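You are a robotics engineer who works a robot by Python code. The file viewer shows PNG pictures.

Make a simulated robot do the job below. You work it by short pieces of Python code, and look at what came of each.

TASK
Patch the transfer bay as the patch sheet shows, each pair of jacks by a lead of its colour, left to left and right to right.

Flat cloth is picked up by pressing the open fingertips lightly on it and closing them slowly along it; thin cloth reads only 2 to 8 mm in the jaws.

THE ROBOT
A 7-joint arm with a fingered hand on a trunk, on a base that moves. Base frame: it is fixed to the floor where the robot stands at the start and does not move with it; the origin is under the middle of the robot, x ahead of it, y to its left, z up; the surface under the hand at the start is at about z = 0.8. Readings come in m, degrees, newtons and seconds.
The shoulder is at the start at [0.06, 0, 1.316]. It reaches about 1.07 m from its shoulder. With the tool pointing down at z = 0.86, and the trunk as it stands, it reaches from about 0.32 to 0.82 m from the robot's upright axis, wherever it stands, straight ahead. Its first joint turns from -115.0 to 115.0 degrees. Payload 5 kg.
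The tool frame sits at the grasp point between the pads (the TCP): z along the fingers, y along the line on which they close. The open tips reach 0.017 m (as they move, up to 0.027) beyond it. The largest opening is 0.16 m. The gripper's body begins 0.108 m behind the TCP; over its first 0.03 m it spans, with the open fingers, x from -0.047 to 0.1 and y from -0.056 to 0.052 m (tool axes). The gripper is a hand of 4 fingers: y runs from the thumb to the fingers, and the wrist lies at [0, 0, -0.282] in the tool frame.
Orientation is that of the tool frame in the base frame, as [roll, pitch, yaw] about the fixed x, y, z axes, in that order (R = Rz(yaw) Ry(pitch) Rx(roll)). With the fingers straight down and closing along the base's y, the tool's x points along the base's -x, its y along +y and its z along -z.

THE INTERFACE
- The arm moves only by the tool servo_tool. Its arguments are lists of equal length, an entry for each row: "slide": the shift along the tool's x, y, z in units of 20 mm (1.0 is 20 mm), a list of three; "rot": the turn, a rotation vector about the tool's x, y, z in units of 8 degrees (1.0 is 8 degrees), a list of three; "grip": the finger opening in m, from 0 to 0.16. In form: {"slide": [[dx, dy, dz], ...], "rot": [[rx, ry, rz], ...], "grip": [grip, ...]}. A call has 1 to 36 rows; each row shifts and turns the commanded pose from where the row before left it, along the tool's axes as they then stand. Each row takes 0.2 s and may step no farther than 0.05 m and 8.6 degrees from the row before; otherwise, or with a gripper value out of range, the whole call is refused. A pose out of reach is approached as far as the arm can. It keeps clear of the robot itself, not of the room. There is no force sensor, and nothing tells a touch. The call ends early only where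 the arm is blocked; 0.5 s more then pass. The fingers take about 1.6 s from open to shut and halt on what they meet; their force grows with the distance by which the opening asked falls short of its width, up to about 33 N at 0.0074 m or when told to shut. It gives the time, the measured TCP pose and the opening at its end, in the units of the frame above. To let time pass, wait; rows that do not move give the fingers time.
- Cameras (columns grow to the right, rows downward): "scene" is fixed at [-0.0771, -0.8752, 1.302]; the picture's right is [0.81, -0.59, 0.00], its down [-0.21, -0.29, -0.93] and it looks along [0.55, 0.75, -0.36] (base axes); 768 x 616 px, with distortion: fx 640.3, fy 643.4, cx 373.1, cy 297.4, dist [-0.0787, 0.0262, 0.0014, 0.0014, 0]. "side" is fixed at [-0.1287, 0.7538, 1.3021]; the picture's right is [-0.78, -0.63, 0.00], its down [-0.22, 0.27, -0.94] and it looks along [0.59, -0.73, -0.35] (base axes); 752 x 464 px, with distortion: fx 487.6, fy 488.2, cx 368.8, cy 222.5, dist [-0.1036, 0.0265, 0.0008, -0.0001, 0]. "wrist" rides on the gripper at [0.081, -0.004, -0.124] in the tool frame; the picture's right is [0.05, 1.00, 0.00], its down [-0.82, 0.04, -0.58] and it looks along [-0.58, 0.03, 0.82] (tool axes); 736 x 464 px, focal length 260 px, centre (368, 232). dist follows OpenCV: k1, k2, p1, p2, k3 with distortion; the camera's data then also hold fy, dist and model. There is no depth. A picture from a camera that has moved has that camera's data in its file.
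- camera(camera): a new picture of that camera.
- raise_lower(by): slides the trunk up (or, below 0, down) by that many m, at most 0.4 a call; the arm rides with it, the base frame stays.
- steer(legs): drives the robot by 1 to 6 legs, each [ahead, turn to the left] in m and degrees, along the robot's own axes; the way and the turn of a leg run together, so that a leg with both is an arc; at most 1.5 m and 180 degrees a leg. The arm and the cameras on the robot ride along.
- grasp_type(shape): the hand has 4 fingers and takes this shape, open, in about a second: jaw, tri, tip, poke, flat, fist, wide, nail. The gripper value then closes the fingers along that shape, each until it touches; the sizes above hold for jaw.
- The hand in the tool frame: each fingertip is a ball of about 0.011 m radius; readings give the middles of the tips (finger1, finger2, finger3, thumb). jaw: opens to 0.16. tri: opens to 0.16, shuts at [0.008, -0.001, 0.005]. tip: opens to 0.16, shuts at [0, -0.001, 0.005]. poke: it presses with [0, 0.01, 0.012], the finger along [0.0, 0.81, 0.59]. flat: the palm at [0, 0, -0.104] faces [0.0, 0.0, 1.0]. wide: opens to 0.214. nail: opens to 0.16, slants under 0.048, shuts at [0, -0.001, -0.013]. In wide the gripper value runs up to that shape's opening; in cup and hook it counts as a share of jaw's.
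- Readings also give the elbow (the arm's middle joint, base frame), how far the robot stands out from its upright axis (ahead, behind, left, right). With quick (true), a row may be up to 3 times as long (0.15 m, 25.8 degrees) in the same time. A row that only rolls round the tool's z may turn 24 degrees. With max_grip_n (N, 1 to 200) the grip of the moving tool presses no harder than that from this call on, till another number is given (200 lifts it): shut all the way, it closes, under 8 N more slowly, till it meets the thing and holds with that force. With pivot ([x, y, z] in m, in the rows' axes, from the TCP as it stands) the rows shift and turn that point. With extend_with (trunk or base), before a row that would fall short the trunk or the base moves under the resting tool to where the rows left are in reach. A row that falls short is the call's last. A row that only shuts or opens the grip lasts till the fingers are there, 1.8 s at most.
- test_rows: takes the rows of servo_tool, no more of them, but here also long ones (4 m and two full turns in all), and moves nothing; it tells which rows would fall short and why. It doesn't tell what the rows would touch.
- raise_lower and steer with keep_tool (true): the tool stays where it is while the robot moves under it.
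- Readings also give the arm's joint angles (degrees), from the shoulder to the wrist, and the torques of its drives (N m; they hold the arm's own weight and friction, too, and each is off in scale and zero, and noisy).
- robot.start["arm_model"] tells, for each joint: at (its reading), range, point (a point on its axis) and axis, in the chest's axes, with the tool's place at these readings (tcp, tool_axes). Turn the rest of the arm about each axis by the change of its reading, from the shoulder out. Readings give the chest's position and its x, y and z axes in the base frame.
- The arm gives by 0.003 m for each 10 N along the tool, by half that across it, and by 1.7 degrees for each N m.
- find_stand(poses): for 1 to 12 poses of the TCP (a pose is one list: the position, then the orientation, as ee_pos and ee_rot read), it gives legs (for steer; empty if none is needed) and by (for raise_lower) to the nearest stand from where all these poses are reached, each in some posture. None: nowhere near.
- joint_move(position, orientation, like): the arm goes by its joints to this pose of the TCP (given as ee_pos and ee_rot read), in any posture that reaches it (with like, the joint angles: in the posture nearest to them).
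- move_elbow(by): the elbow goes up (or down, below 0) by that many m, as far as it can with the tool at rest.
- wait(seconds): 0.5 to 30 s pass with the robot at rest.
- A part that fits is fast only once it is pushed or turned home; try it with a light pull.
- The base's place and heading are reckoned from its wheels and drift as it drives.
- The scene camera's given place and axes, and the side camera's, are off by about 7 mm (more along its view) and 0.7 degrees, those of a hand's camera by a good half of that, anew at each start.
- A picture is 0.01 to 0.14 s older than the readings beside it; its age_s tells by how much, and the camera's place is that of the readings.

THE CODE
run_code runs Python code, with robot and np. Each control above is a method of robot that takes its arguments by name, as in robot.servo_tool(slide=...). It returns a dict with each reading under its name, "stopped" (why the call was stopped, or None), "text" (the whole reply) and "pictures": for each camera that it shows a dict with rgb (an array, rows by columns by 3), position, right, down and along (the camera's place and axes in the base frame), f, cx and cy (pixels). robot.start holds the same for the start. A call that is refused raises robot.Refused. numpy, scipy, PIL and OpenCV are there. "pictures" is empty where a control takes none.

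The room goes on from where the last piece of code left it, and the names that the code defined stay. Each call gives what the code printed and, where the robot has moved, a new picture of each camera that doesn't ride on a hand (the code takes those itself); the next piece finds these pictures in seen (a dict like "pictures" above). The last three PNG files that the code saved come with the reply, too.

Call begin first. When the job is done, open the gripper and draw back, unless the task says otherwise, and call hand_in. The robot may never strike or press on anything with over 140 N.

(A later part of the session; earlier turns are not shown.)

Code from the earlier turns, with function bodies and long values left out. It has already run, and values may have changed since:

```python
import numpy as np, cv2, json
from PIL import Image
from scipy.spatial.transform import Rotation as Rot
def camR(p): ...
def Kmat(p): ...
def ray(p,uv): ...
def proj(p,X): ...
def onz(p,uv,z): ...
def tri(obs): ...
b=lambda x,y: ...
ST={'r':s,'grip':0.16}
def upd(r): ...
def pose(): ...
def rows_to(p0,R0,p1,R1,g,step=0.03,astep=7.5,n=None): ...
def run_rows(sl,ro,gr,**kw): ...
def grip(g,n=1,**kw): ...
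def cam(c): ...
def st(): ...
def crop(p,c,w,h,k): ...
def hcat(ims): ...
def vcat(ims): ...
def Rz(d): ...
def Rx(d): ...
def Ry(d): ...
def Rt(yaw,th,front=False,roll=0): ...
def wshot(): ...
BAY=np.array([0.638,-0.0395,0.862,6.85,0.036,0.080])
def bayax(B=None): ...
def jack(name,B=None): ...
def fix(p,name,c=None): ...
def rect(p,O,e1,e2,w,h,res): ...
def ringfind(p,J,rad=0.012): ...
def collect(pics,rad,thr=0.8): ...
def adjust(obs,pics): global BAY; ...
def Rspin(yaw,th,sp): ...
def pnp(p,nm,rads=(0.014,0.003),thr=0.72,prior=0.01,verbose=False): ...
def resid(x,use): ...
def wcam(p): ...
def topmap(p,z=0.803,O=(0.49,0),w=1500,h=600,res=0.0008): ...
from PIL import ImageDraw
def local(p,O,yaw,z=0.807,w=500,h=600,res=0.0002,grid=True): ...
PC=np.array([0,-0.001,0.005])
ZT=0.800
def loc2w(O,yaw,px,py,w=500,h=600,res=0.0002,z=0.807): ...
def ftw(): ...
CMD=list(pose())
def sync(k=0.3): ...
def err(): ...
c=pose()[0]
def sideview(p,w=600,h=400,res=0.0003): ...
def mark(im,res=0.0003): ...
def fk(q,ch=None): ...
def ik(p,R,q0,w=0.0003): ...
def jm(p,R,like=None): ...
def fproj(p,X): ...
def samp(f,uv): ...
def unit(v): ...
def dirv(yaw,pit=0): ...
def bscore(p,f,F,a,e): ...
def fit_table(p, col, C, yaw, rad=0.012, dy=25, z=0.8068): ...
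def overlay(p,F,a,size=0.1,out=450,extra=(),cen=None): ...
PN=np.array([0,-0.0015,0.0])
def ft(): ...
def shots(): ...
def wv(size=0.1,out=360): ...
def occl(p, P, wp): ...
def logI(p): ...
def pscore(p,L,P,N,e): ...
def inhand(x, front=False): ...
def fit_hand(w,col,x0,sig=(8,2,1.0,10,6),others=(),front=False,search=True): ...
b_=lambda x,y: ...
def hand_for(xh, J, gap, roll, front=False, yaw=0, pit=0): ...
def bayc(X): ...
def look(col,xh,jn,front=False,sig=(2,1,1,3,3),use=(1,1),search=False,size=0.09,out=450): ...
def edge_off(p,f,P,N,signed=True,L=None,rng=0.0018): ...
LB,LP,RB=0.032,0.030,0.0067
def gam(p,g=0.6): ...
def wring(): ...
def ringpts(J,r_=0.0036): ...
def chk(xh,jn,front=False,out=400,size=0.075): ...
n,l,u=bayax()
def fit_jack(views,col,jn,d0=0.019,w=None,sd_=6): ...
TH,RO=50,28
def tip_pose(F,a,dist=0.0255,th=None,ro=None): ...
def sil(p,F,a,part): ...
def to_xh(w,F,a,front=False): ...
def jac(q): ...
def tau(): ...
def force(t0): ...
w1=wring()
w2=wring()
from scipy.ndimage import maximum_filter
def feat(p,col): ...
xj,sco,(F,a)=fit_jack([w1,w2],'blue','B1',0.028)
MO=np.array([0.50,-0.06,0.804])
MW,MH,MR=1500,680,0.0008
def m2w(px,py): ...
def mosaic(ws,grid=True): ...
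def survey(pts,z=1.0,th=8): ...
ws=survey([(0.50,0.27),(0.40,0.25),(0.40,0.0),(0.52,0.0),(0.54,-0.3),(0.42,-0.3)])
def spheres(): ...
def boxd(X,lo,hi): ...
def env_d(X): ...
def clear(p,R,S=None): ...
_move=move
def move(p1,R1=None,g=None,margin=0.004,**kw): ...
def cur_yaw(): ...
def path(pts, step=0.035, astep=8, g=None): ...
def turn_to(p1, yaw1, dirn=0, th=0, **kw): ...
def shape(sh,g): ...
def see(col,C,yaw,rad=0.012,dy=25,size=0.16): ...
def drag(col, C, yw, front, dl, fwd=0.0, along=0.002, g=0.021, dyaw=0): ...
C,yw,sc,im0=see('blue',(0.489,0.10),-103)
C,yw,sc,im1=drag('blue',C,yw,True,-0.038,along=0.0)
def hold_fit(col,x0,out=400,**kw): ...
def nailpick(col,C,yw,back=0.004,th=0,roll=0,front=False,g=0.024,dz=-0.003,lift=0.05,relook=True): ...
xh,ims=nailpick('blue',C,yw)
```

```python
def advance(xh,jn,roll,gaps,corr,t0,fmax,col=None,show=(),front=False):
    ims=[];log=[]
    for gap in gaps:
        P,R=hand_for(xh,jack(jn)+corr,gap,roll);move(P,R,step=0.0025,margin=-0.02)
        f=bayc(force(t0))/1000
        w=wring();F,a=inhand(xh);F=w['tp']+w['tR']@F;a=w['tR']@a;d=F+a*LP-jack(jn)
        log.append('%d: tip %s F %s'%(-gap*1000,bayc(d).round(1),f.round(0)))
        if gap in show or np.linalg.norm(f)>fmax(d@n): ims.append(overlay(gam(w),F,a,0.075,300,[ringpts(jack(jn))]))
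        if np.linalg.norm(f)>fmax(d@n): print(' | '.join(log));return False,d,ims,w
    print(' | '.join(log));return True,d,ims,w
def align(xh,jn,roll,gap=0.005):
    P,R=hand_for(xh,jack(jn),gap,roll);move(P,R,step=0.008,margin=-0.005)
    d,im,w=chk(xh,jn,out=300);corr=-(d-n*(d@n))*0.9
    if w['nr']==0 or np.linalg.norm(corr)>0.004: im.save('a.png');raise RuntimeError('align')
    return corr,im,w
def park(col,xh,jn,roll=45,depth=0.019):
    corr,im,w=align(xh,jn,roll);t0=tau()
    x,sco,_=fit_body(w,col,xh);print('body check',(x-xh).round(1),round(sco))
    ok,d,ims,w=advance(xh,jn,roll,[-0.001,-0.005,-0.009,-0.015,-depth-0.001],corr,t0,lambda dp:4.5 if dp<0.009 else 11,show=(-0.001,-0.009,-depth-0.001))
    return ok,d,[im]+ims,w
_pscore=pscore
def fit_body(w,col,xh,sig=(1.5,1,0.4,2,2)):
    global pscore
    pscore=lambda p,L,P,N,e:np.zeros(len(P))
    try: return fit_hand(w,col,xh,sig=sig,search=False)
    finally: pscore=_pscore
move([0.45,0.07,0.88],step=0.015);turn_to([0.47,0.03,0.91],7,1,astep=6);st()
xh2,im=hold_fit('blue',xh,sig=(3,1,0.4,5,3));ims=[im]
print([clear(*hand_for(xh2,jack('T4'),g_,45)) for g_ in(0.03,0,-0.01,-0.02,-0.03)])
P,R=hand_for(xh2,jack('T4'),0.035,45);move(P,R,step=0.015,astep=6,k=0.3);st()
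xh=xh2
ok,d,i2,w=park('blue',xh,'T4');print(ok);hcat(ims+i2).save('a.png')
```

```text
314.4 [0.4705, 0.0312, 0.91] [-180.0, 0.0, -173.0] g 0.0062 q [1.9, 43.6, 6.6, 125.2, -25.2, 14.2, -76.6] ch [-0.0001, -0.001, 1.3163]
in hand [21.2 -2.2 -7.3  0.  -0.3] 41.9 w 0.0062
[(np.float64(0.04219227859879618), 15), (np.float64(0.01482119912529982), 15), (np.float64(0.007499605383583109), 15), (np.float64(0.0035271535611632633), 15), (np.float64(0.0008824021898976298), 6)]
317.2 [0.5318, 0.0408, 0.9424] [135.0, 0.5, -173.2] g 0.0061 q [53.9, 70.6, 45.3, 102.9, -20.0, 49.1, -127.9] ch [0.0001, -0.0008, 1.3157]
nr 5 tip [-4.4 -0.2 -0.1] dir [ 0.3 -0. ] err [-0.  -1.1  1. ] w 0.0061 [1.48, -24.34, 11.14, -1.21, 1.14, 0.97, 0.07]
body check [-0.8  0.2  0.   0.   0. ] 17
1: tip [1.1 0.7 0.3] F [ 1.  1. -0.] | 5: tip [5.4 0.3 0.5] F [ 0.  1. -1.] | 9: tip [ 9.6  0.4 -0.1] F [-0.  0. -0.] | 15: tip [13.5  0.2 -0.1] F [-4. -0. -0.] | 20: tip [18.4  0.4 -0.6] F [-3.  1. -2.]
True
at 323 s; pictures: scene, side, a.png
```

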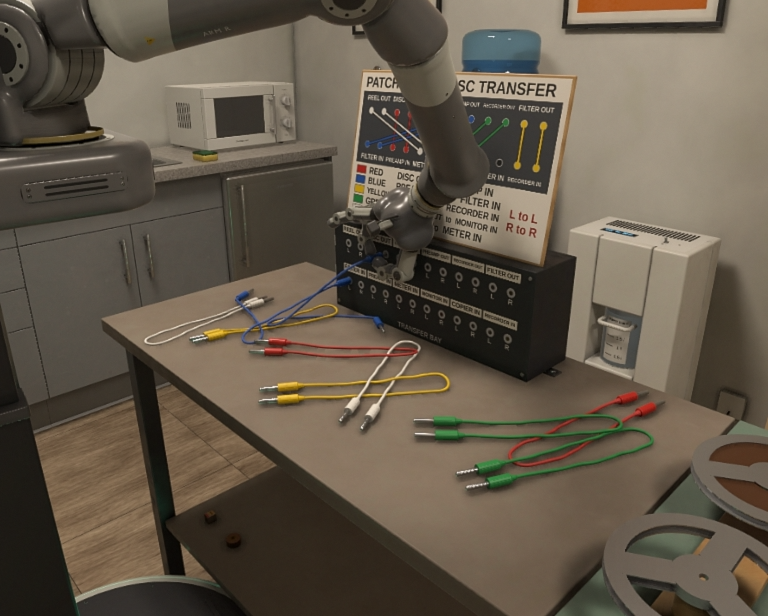

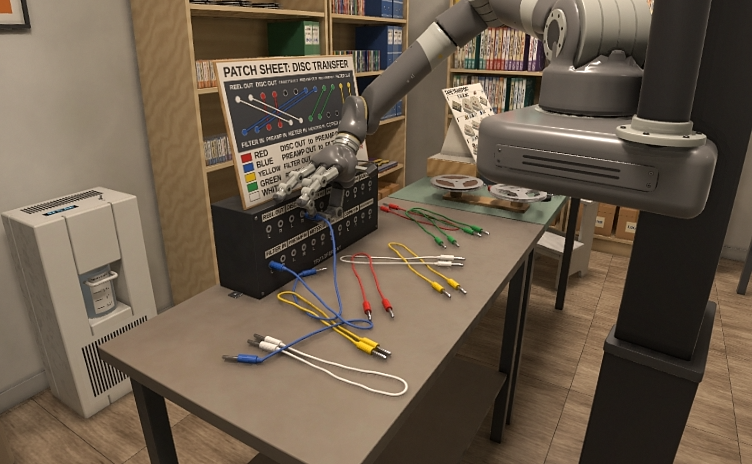

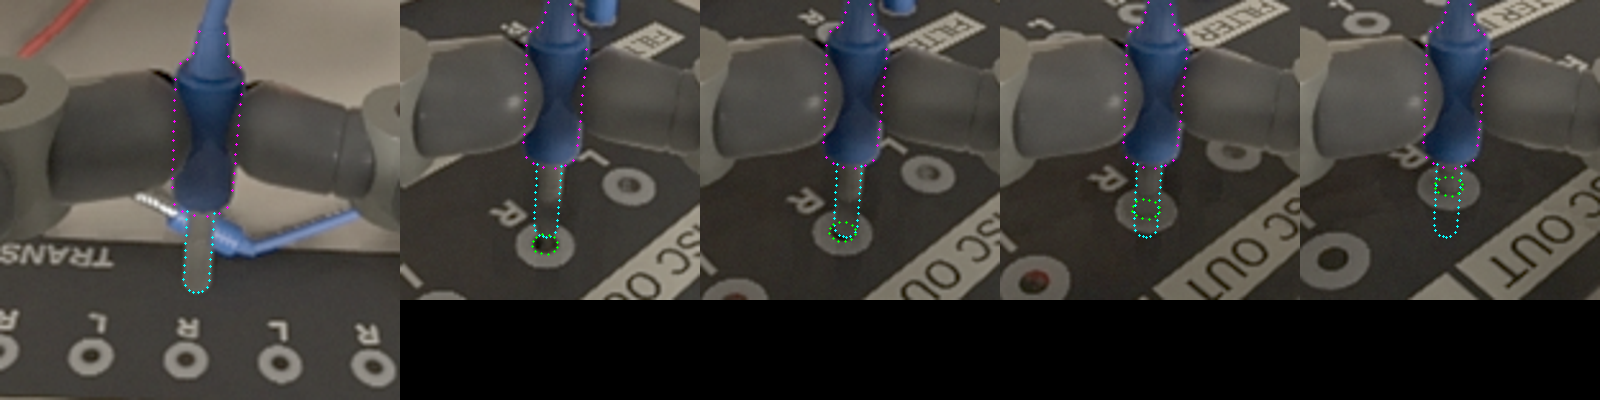

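```python
def release_nail(col,jn,d0=0.018):
    grip(0.025);P,R=CMD
    move(P-R[:,2]*0.022-n*0.004,step=0.008,margin=-0.02);w1=wring()
    move(CMD[0]-n*0.06+u*0.015,step=0.02,margin=-0.02);return w1
def tip_approach(col,jn,w1,d0=0.018,dist=0.0245,ro=None,th=None):
    shape('tip',0.03);J=jack(jn);F=J-n*(LP-d0)
    P,R=tip_pose(F,n,dist,th,ro);move(P-R[:,2]*0.05,R,step=0.02,k=0.3);move(P-R[:,2]*0.022,R,step=0.014,k=0.3)
    w2=wring();xj,sco,(F,a)=fit_jack([w1,w2],col,jn,d0);off=w2['tp']-CMD[0]
    print('parked',xj.round(1),round(sco),'off',bayc(off).round(1),w2['nr'])
    ims=[overlay(gam(p),F,a,0.07,300) for p in(w1,w2)]
    if sco<20 or abs(xj[0]-d0*1000)>7 or np.linalg.norm(off)>0.004: hcat(ims).save('a.png');raise RuntimeError('parked plug not as expected')
    return xj,F,a,off*0.8,ims
def regrip_out(col,jn,xj,F,a,off,dist=0.0245):
    a=unit(a+n);P,R=tip_pose(F,a,dist);move(P-off,R,step=0.008)
    grip(0.0,max_grip_n=12);upd(robot.wait(seconds=0.6));w=wring()
    xj,sco,(F,a)=fit_jack([w],col,jn,xj[0]/1000,sd_=0.3);xh=to_xh(w,F,a);print('regrip',xh.round(1),'w',ST['r']['grip_width'])
    if not 0.007<ST['r']['grip_width']<0.014: overlay(gam(w),F,a,0.07,400).save('a.png');raise RuntimeError('regrip')
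    t0=tau();move(CMD[0]-n*0.005,step=0.0025);f=bayc(force(t0))/1000
    move(CMD[0]-n*(xj[0]/1000+0.01),step=0.005)
    w=wring();x,sco,(F,a)=fit_body(w,col,xh,sig=(0.3,1,1,1.2,1.2));print('pull',f.round(0),'after',(x-xh).round(1),round(sco))
    return (x+xh)/2,[overlay(gam(w),F,a,0.06,300)]
def to_bottom(col,xh,jn,ro=None):
    ro=RO if ro is None else ro
    P,R=hand_for(xh,jack(jn),0.016,ro);move(P,R,step=0.015,k=0.3)
    corr,im,w=align(xh,jn,ro);t0=tau()
    x,sco,_=fit_body(w,col,xh,sig=(0.3,1,1,1.2,1.2));print('body check',(x-xh).round(1),round(sco))
    ok,d,ims,w=advance(xh,jn,ro,[-0.001,-0.005,-0.009,-0.015,-0.019],corr,t0,lambda dp:5 if dp<0.009 else 11,show=(-0.009,))
    return ok,d,[im]+ims,w
def push_home(col,jn,d0,off,ro=None,th=None,fmax=21):
    # tips behind the body's shoulder, round the strain relief
    J=jack(jn);D=LB+0.0095
    P,R=tip_pose(J-n*(LP-d0),n,D+0.001,th,ro);move(P-off,R,step=0.008,margin=-0.01);grip(0.004,max_grip_n=25)
    t0=tau();log=[];w0=wring();off=off+0.7*((w0['tp']-CMD[0])-off);dp=d0;ims=[overlay(gam(w0),J-n*(LP-d0),n,0.06,300)]
    for cmd in [0.026,0.032,0.037,0.040,0.042,0.044,0.046,0.048,0.050]:
        P,R=tip_pose(J-n*(LP-cmd),n,D,th,ro);move(P-off,R,step=0.0025,margin=-0.03)
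        f=bayc(force(t0))/1000;w=wring();pc=w['tp']+w['tR']@w['ft'][[1,3]].mean(0);b=bayc(pc-J)
        log.append('%d: %s F %s w %.1f'%(cmd*1000,b.round(1),f.round(0),ST['r']['grip_width']*1000))
        if np.linalg.norm(f)>fmax:break
    print(' | '.join(log));ims.append(overlay(gam(w),J,n,0.06,300))
    move(CMD[0]-n*0.011,step=0.004,margin=-0.03);grip(0.02,max_grip_n=200);P,R=CMD
    move(P-R[:,2]*0.03+u*0.005,step=0.01,margin=-0.03)
    move(P-R[:,2]*0.05+u*0.04,Rt(BAY[3],25,False,10),step=0.015,margin=-0.01);w=wring()
    xj,sco,(F,a)=fit_jack([w],col,jn,0.028);print('HOME?',jn,xj.round(1),round(sco))
    return xj,ims+[overlay(gam(w),J,n,0.07,300)]
def release_tip():
    grip(0.021);w=wring();return w['tp']-CMD[0]
w1=release_nail('blue','T4');xj,F,a,off,ims=tip_approach('blue','T4',w1)
xh,i2=regrip_out('blue','T4',xj,F,a,off);ims+=i2
ok,d,i2,w=to_bottom('blue',xh,'B2');ims+=i2;print(ok,d@n)
hcat(ims).save('a.png')
```

```text
parked [17.1 -0.4 -0. ] 47 off [1.2 0.4 0.2] 17
regrip [24.7 -0.3  5.7 48.7 -0.2] w 0.0105
pull [ 2.  0. -1.] after [-0.  -0.3  0.  -0.7  0.3] 10
nr 7 tip [-4.5  0.1  0.7] dir [0.1 0.2] err [ 0.4 -0.7  0.2] w 0.0108 [0.66, -16.94, 10.89, 6.7, -0.99, -0.18, 0.12]
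body check [ 0.  -0.1  0.   0.1  0.2] 11
1: tip [ 0.9 -0.3 -0. ] F [-1.  0.  1.] | 5: tip [ 5.3  0.4 -0.3] F [-1.  0.  1.] | 9: tip [ 8.5  0.5 -0.4] F [-2.  0.  2.] | 15: tip [12.2  0.6 -0.9] F [-6. -0.  2.] | 19: tip [16.7  0.5 -1. ] F [-5.  0.  1.]
True 0.01671326837878758
at 346 s; pictures: scene, side, a.png
```

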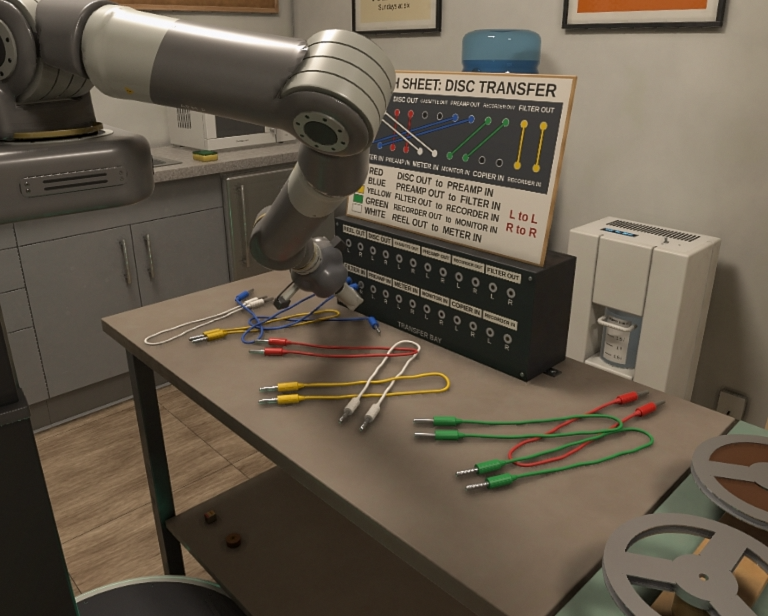

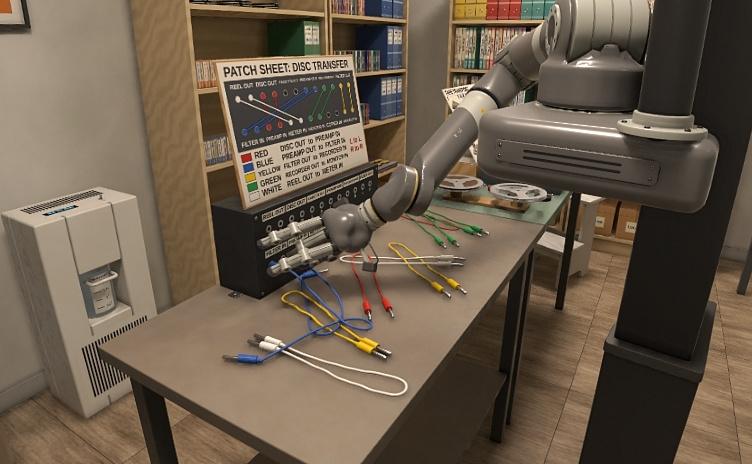

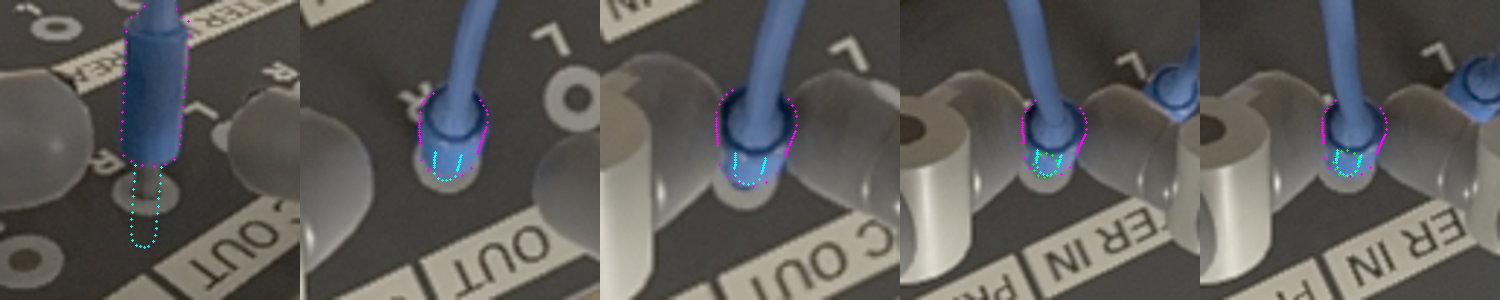

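```python
off=release_tip();RO=34
xj,ims=push_home('blue','B2',0.016,off);st()
sc_,sd=fix(cam('scene'),'scene'),fix(cam('side'),'side')
hcat(ims+[overlay(gam(p),jack('B2'),n,0.1,300) for p in(sc_,sd)]).save('a.png')
```

```text
26: [-52.3  -0.8   0. ] F [-12.   0.  -0.] w 6.5 | 32: [-44.1  -0.9   0.3] F [-12.  -1.   2.] w 6.4 | 37: [-41.6  -1.    0.3] F [-13.  -0.  -1.] w 6.4 | 40: [-41.8  -1.    0.5] F [-21.  -1.   2.] w 6.3 | 42: [-41.3  -1.    0.6] F [-24.  -2.   1.] w 6.4
HOME? B2 [29.7 -0.6 -0.1] 18
358.7 [0.5294, 0.0865, 0.9349] [169.0, 24.6, -177.4] g 0.0216 q [31.3, 51.3, 36.4, 133.4, 35.3, -27.1, -128.6] ch [0.0008, -0.0003, 1.316]
at 359 s; pictures: scene, side, a.png
```

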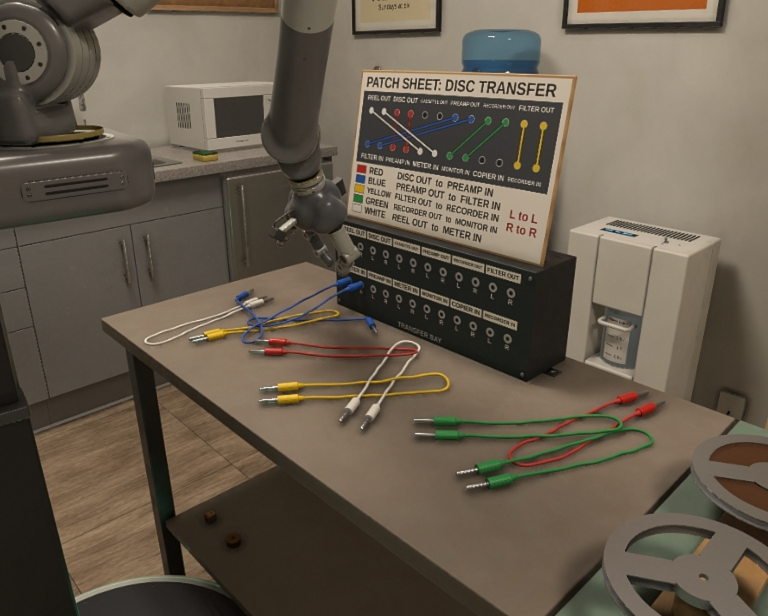

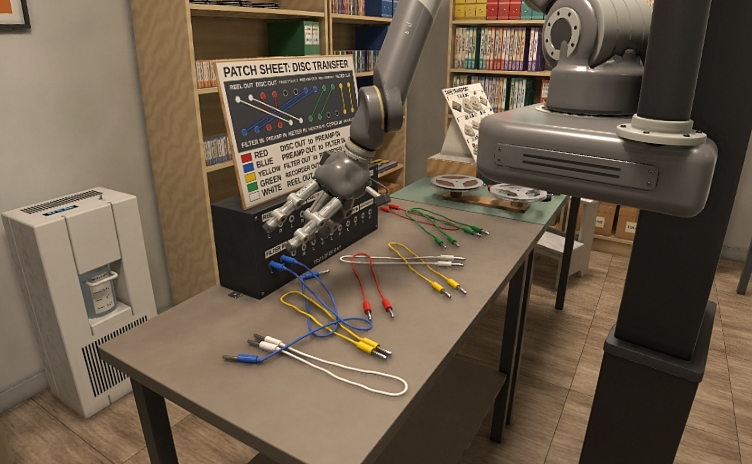

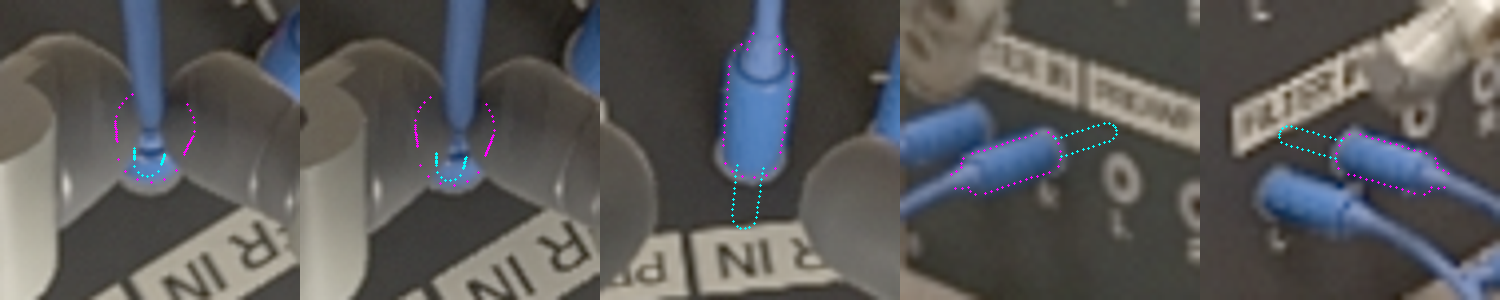

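```python
def save_state(): pass
move([0.50,0.08,0.99],Rt(7,8))
ws=survey([(0.50,0.12),(0.38,0.20),(0.38,0.0),(0.52,-0.05)],z=0.99);st()
mosaic(ws).crop((0,0,1100,680)).save('a.png')
```

```text
!! off [ 0.7 89.8 -0.7] [-0.0247  0.1985  0.2   ] time: 365.1
ee_pos: [0.3807, 0.0898, 0.9893]
ee_rot: [180.0, 7.8, -172.8]
grip_width: 0.1583
shape: tip
fingertips: [[0.0302, 0.1252, -0.0149], [-0.0003, 0.09, 0.0059], [-0.0303, 0.1249, -0.0151], [0.0004, -0.092, 0.0041]]
joint angles: [-22.3, 24.6, -6.0, 146.8, 51.6, 1.8, -132.6]
joint torques: [0
Traceback (most recent call last):
  File "code38", line 4, in <module>
    ws=survey([(0.50,0.12),(0.38,0.20),(0.38,0.0),(0.52,-0.05)],z=0.99);st()
  File "code32", line 31, in survey
    move([x_,y_,z],Rt(7,th),g=0.16,step=0.04);upd(robot.wait(seconds=0.5));ws.append(wcam(wshot()))
    ~~~~^^^^^^^^^^^^^^^^^^^^^^^^^^^^^^^^^^^^^
  File "code33", line 23, in move
    if not _move(p1,R1,g,**kw): raise RuntimeError('fell short')
                                ^^^^^^^^^^^^^^^^^^^^^^^^^^^^^^^^
RuntimeError: fell short
at 365 s; pictures: scene, side
```

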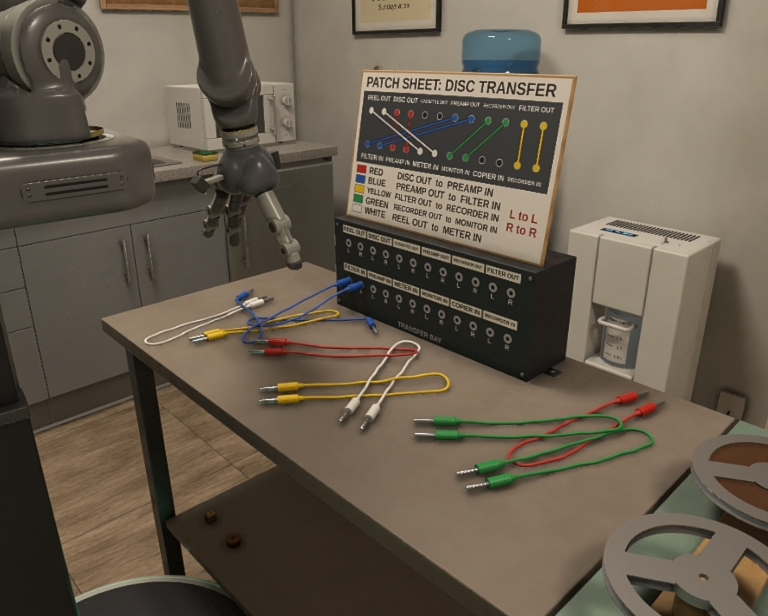

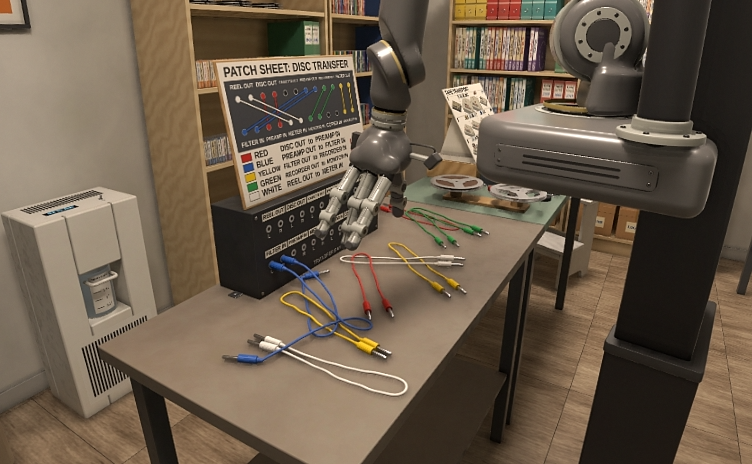

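```python
def survey(ys,z=0.99):
    ws=[]
    if ST['r']['shape']!='tip':upd(robot.grasp_type(shape='tip'))
    for i,y_ in enumerate(ys):
        pts=[(0.44-0.1*y_,-7),(0.51-0.1*y_,9)]
        for x_,th in (pts if i%2==0 else pts[::-1]):
            move([x_,y_,z],Rt(7,th),g=0.16,step=0.045);ws.append(wcam(wshot()))
    return ws
ws=survey([0.2,-0.03]);st()
mosaic(ws).crop((0,0,1100,680)).save('a.png')
```

```text
370.3 [0.4421, -0.0321, 0.992] [180.0, -7.1, -173.4] g 0.1583 q [-22.4, 35.9, -29.1, 126.9, 21.0, 36.8, -136.6] ch [-0.0003, -0.0006, 1.3166]
at 370 s; pictures: scene, side, a.png
```

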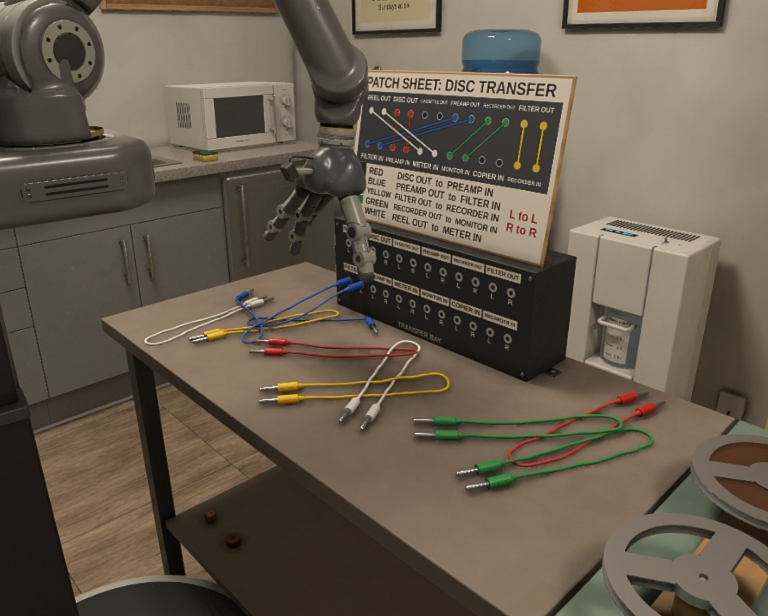

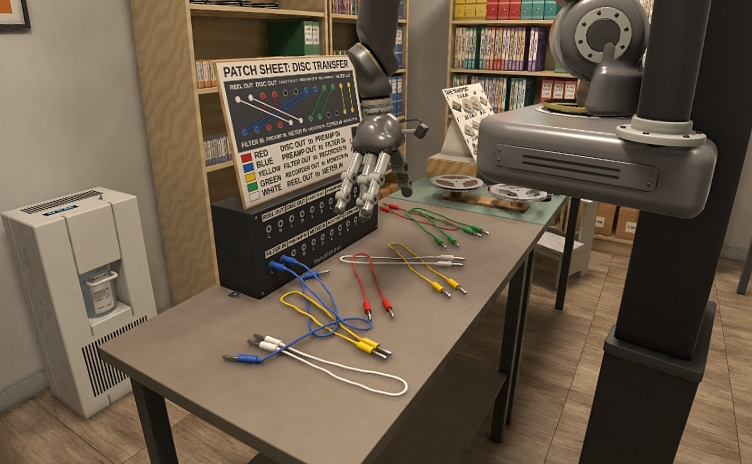

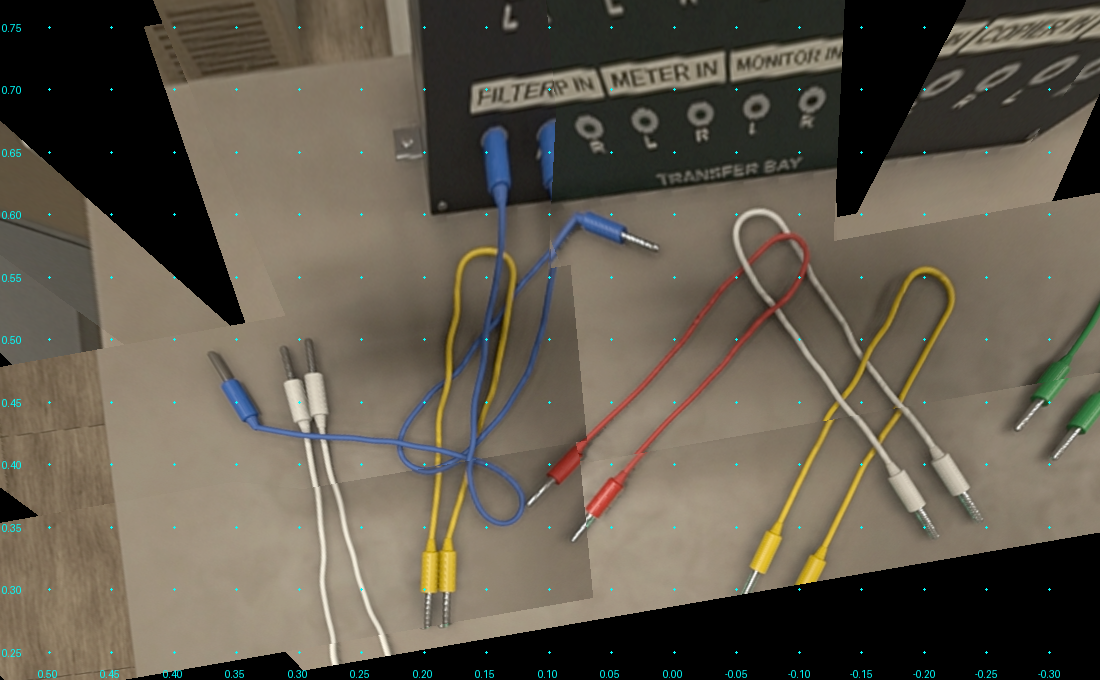

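```python
C,yw,sc=fit_table(ws[2],'blue',(0.588,0.055),-112);print(C,yw,sc,bayc(C-jack('B4')))
turn_to([0.46,0.05,0.93],97,1);st()
R=Rt(97,0,False,8);THB=np.array(ST['r']['fingertips'][3]);print(THB)
T=C+dirv(yw+90)*0.0175+dirv(yw)*0.005;T[2]=ZT+0.017;print('thumb to panel',bayc(T-jack('B4')),clear(T-R@THB,R))
move(T-R@THB+[-0.02,0,0.03],R,k=0.3);st()
w=wcam(wshot());sc_,sd=fix(cam('scene'),'scene'),fix(cam('side'),'side');c=ftw()[3]
hcat([overlay(gam(p),c,None,0.25,500) for p in(w,sc_,sd)]).save('a.png')
```

```text
[0.588  0.0553 0.8068] -111.17396905139383 0.37220412492752075 [-28.5588  14.0333 -57.9081]
373.2 [0.4586, 0.0499, 0.9297] [179.9, -0.2, -83.2] g 0.1583 q [2.5, 40.4, 10.3, 127.6, -33.1, 16.3, -157.3] ch [-0.0006, -0.0002, 1.3169]
[ 0.0004 -0.092   0.0041]
thumb to panel [-15.4892   1.367  -47.7081] (np.float64(-0.02), 6)
Traceback (most recent call last):
  File "code40", line 6, in <module>
    move(T-R@THB+[-0.02,0,0.03],R,k=0.3);st()
    ~~~~^^^^^^^^^^^^^^^^^^^^^^^^^^^^^^^^
  File "code33", line 22, in move
    if min(c[1:])[0]<min(margin,c[0][0]-0.0005): raise RuntimeError('clearance %s'%(min(c),))
                                                 ^^^^^^^^^^^^^^^^^^^^^^^^^^^^^^^^^^^^^^^^^^^^
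RuntimeError: clearance (np.float64(-0.0019484467697905225), 6)
at 373 s; pictures: scene, side
```

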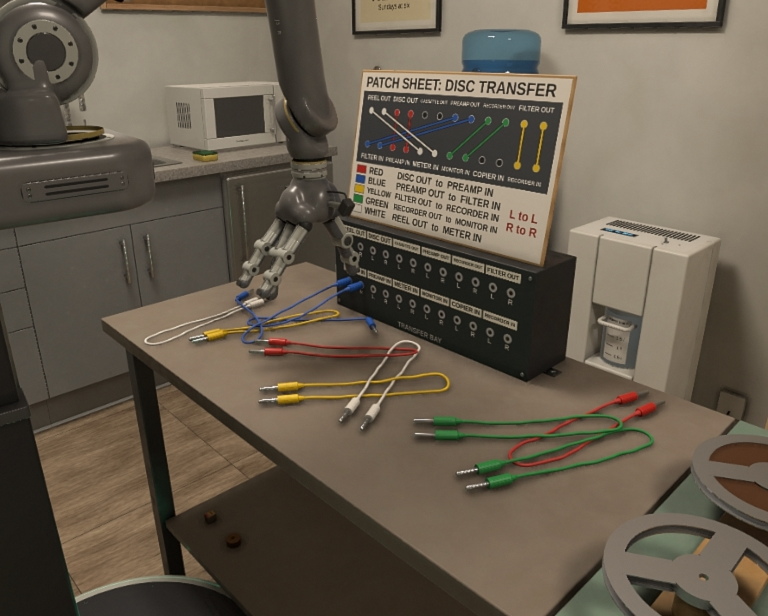

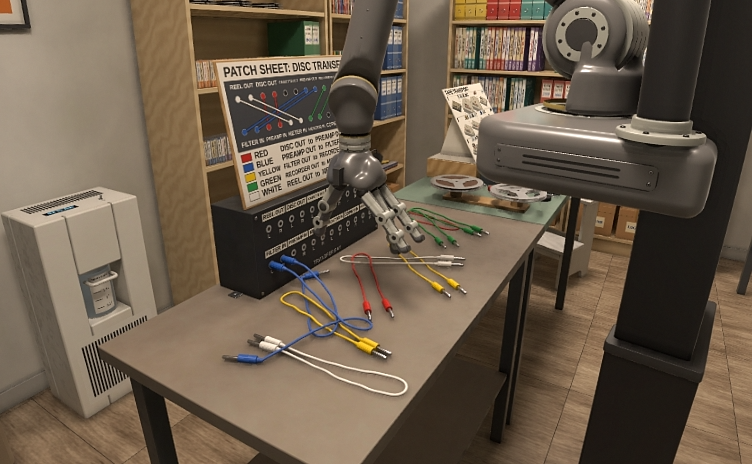

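```python
def spheres():
    f=np.array(ST['r']['fingertips']);g=ST['r']['grip_width'];nl=ST['r']['shape']=='nail' and g<0.05
    S=[(0,0,-.135,.05),(-.04,0,-.125,.012),(-.04,0,-.155,.012),(.081,-.004,-.124,.026),(0,0,-.2,.04),(0,0,-.282,.06),(0,-min(.054+.3*g,.078)-.01*nl,-.053,.018)]
    for sx in(-.03,.03):S+=[(sx,.03,-.11,.017),(sx,.075,-.06,.014),(sx,.1,-.03,.013)]
    return np.array(S+[tuple(t)+(.012,) for t in f])
R=Rt(97,0,False,4)
T=C+dirv(yw+90)*0.0165+dirv(yw)*0.007;T[2]=ZT+0.0172;print('thumb to panel',bayc(T-jack('B4')),clear(T-R@THB,R))
move(T-R@THB+[-0.012,0,0.035],R,k=0.3);t0=tau()
move(T-R@THB+[0,0,0.02],R,margin=0);move(T-R@THB,R,step=0.005,margin=0);print(err()[0],force(t0))
ims=[];w=wcam(wshot());ims.append(overlay(gam(w),ftw()[3],None,0.2,400))
move(CMD[0]+[-0.03,0.008,0],step=0.005,margin=0);w=wcam(wshot());ims.append(overlay(gam(w),ftw()[3],None,0.2,400))
move(CMD[0]+[-0.03,0.004,0],step=0.005);move(CMD[0]+[0.004,0,0]);move(CMD[0]+[0.0,0,0.06],step=0.015)
w=wcam(wshot());ims.append(Image.fromarray(gam(w)['rgb']));hcat(ims).save('a.png')
```

```text
thumb to panel [-17.3146   0.0756 -47.5081] (np.float64(0.005314638585402522), 16)
[-0.3845 -1.611   0.7924] [-0.0645 -0.6114 -1.9139]
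at 382 s; pictures: scene, side, a.png
```

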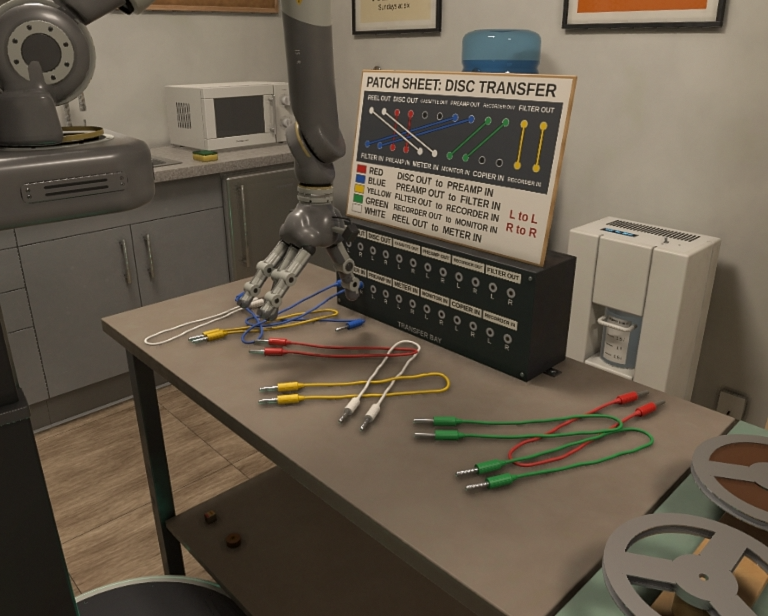

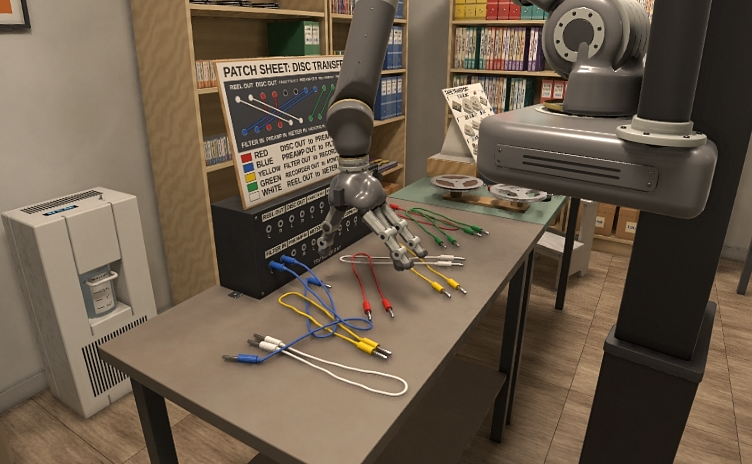

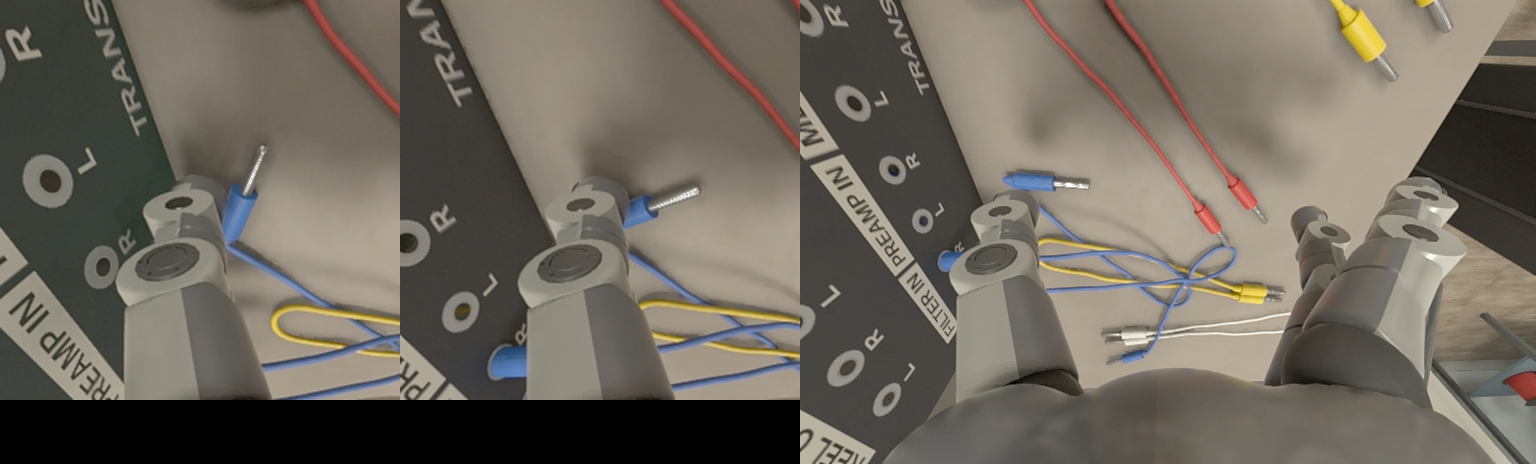

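```python
g_=onz(w,(1035-800,181),0.807);C,yw,sc=fit_table(w,'blue',g_,180,0.012,30);print(C,yw,sc,bayc(C-jack('B4')))
im0=overlay(gam(w),C+dirv(yw)*LB/2,dirv(yw),0.16,400)
move([0.47,0.04,0.92],Rt(97,0),g=0.024);turn_to([0.50,0.05,0.92],yw-180,-1)
def pulldrag(col,C,yw,front,way,th=0,along=0.004,f=3,g=0.024,lift=0.05):
    # light pinch, then slide along the table through way = [(x,y,yaw),...]
    a=dirv(yw);R=Rt(yw,th,front);G=C+a*along;G[2]=ZT+0.0165
    move(G-R@PC+[0,0,0.04],R,g=g,k=0.3);t0=tau();move(G-R@PC,step=0.008);print('down',err()[0].round(1),force(t0).round(1))
    grip(0.0,max_grip_n=f);print('w',ST['r']['grip_width'],err()[0].round(1))
    for x_,y_,yy_ in way:
        R=Rt(yy_,th,front);G=np.array([x_,y_,ZT+0.0165]);move(G-R@PC,R,step=0.01,astep=5);print('w',ST['r']['grip_width'],err()[0].round(1),force(t0).round(1))
    grip(g,max_grip_n=200);move(G-R@PC+[0,0,lift],step=0.015)
    return see(col,G-dirv(yy_)*along,yy_,0.02,40,0.25)
C,yw,sc,im=pulldrag('blue',C,yw,True,[(0.52,0.055,yw),(0.475,0.065,yw-5)],th=-22,along=0.006)
hcat([im0,im,Image.fromarray(gam(wcam(wshot()))['rgb'])]).save('a.png')
```

```text
[0.5611 0.0704 0.8068] 184.01284154850615 0.48943668603897095 [-53.3595  32.3328 -57.9081]
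down [-0.8 -0.4  1. ] [ 0.9  0.6 -1.7]
w 0.0037 [-0.9 -0.5  1.1]
w 0.0033 [ 0.  -0.2  0.6] [ 3.3  1.  -0.2]
w 0.0032 [ 0.2 -1.9  0.7] [ 5.1  0.6 -2.4]
plug blue [0.4851 0.0583 0.8068] 167.5 score 0.48
at 395 s; pictures: scene, side, a.png
```

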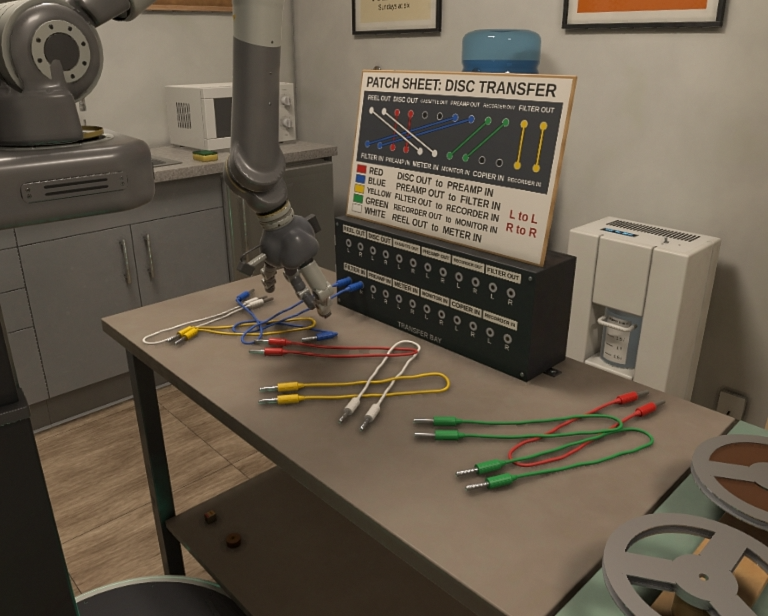

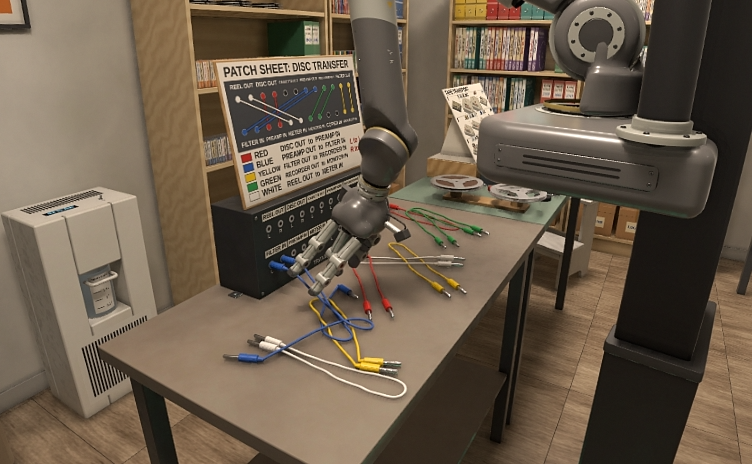

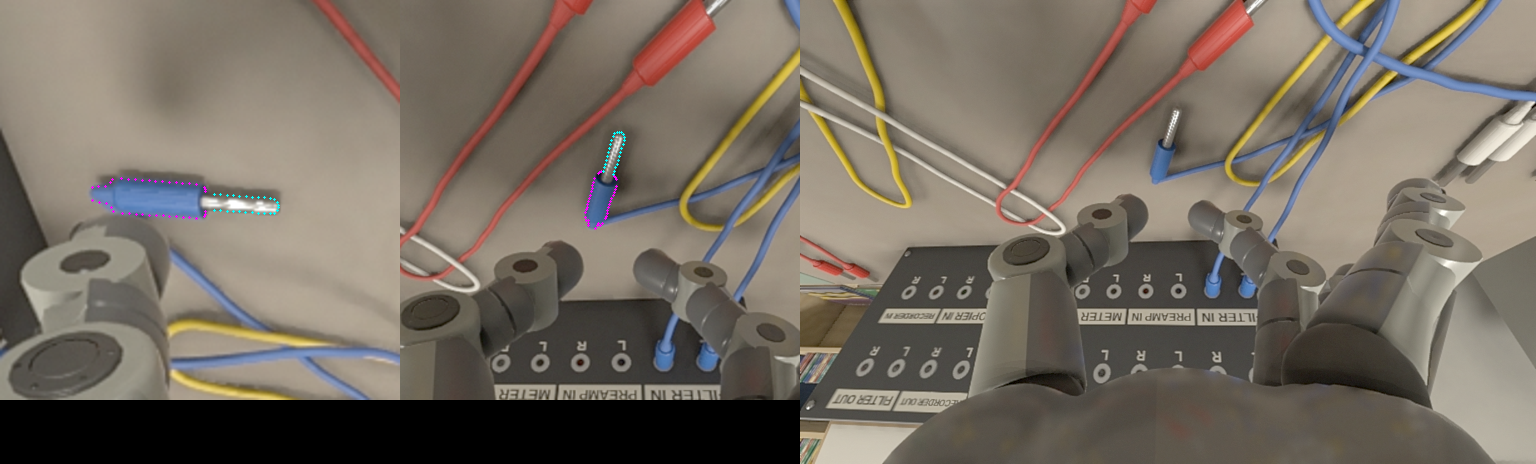

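```python
def place(x_,y_,yaw,front=False,lift=0.05):
    R=Rt(yaw,0,front);G=np.array([x_,y_,ZT+0.03]);move(G-R@PN,R,step=0.015,astep=6)
    G[2]=ZT+0.0085;move(G-R@PN,step=0.008);grip(0.011,max_grip_n=200);G[2]=ZT+0.002;move(G-R@PN);grip(0.025);G[2]=ZT+lift;move(G-R@PN,step=0.015)
move([0.44,0.04,0.92],Rt(-10,0));shape('nail',0.024);turn_to([0.44,0.04,0.91],yw,-1);st()
xh,ims=nailpick('blue',C,yw,back=0.0,lift=0.04)
move([0.42,0.07,0.86],step=0.015);move([0.33,0.10,0.86],step=0.015);st()
ims.append(Image.fromarray(gam(wcam(wshot()))['rgb']));hcat(ims).save('a.png')
```

```text
405.6 [0.4408, 0.0393, 0.9124] [-179.9, -0.1, -12.3] g 0.0246 q [-37.5, 49.0, -33.4, 130.1, 70.1, 29.3, 32.9] ch [0.0006, 0.0007, 1.317]
plug blue [0.4813 0.0589 0.8068] 166.6 score 0.54
down z 0.7989 [-0.1 -0.7  1.9] [0.2 1.2 3.7] [0.8129 0.8108 0.813  0.8137]
shut 0.0082
lift 0.0069
t 413.5 w 0.0049 [ -0.2  11.3 -11.4] [ -0.8 -18.3 -13.7] idle [29.5 94.4  3.3] [-29.7  94.3   3.8]
in hand [13.3 -1.3 -7.3  6.4 -0.5] 34.2 w 0.0049
417.0 [0.3328, 0.1013, 0.86] [179.9, 0.0, -13.2] g 0.0049 q [-49.8, 55.5, -26.6, 140.6, 112.4, 29.2, 7.4] ch [-0.0002, -0.0, 1.3159]
at 417 s; pictures: scene, side, a.png
```

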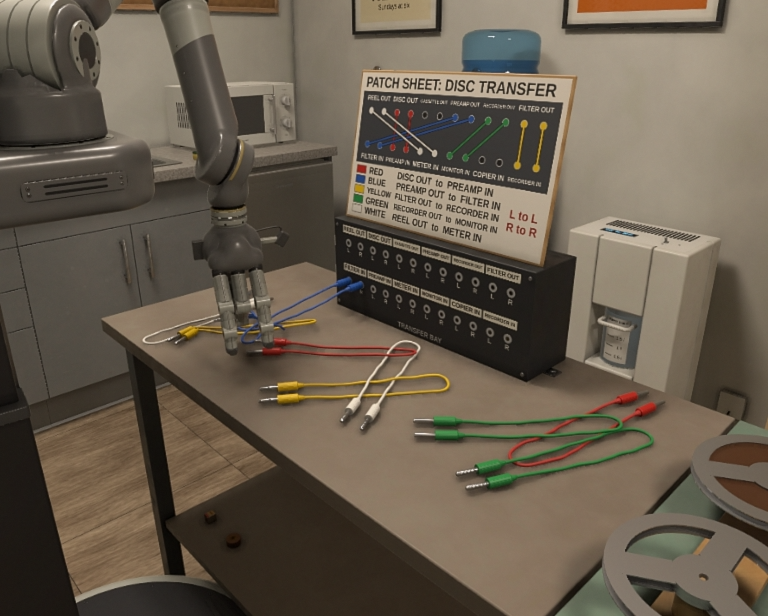

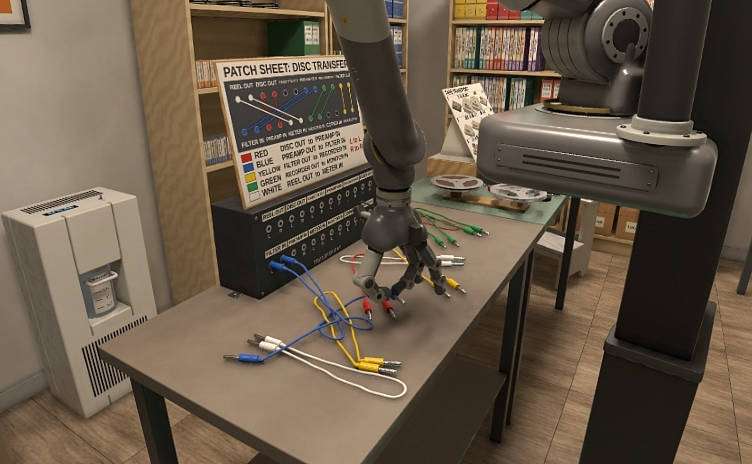

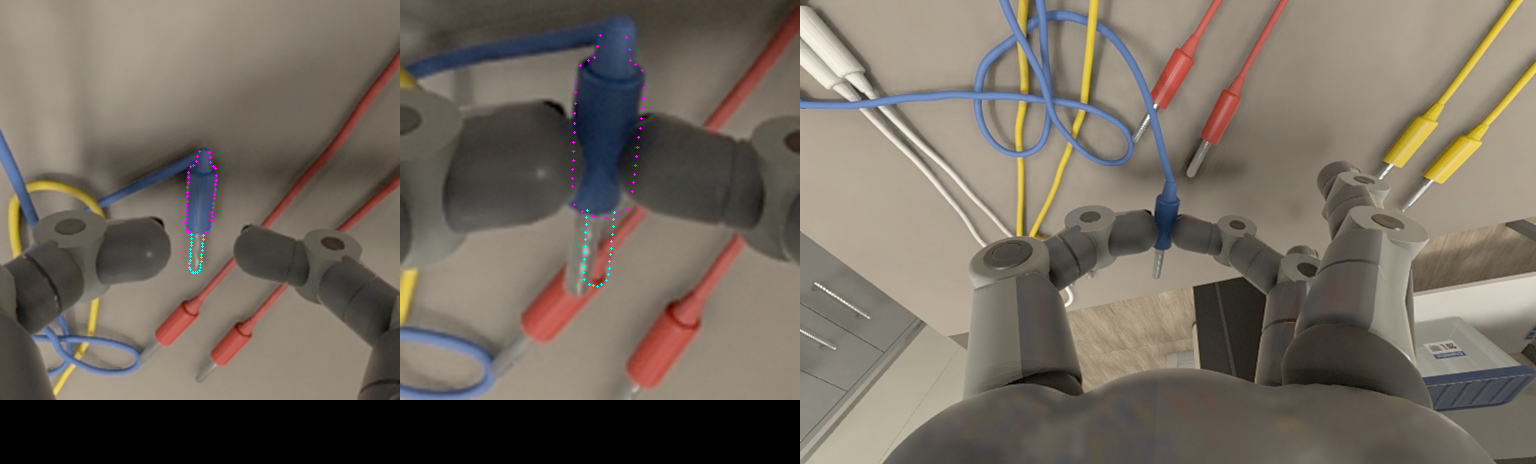

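```python
move([0.31,0.135,0.845],step=0.015);place(0.30,0.14,170)
C,yw,sc,im0=see('blue',(0.30,0.14),170,0.02,40,0.3)
move([0.37,0.07,0.90]);shape('tip',0.021);turn_to([0.375,0.055,0.87],140);st()
C,yw,sc,im1=see('red',(0.375,0.056),142)
C,yw,sc,im2=drag('red',C,yw,False,0.042,along=-0.004,fwd=0.005)
hcat([im0,im1,im2,Image.fromarray(gam(wcam(wshot()))['rgb'])]).save('a.png')
```

```text
plug blue [0.2892 0.151  0.8068] 131.4 score 0.0
430.2 [0.3761, 0.0542, 0.8707] [-179.9, -0.3, -40.2] g 0.021 q [-38.2, 53.0, -26.7, 137.0, 101.1, 25.3, 36.3] ch [0.0001, 0.0001, 1.3156]
plug red [0.3722 0.0583 0.8068] 145.7 score 0.56
down [ 0.2 -0.6 -0.5] [ 0.2 -0.1 -3.3]
slid [0.3 0.1 0.2]
plug red [0.3476 0.0266 0.8068] 151.3 score 0.59
at 436 s; pictures: scene, side, a.png
```

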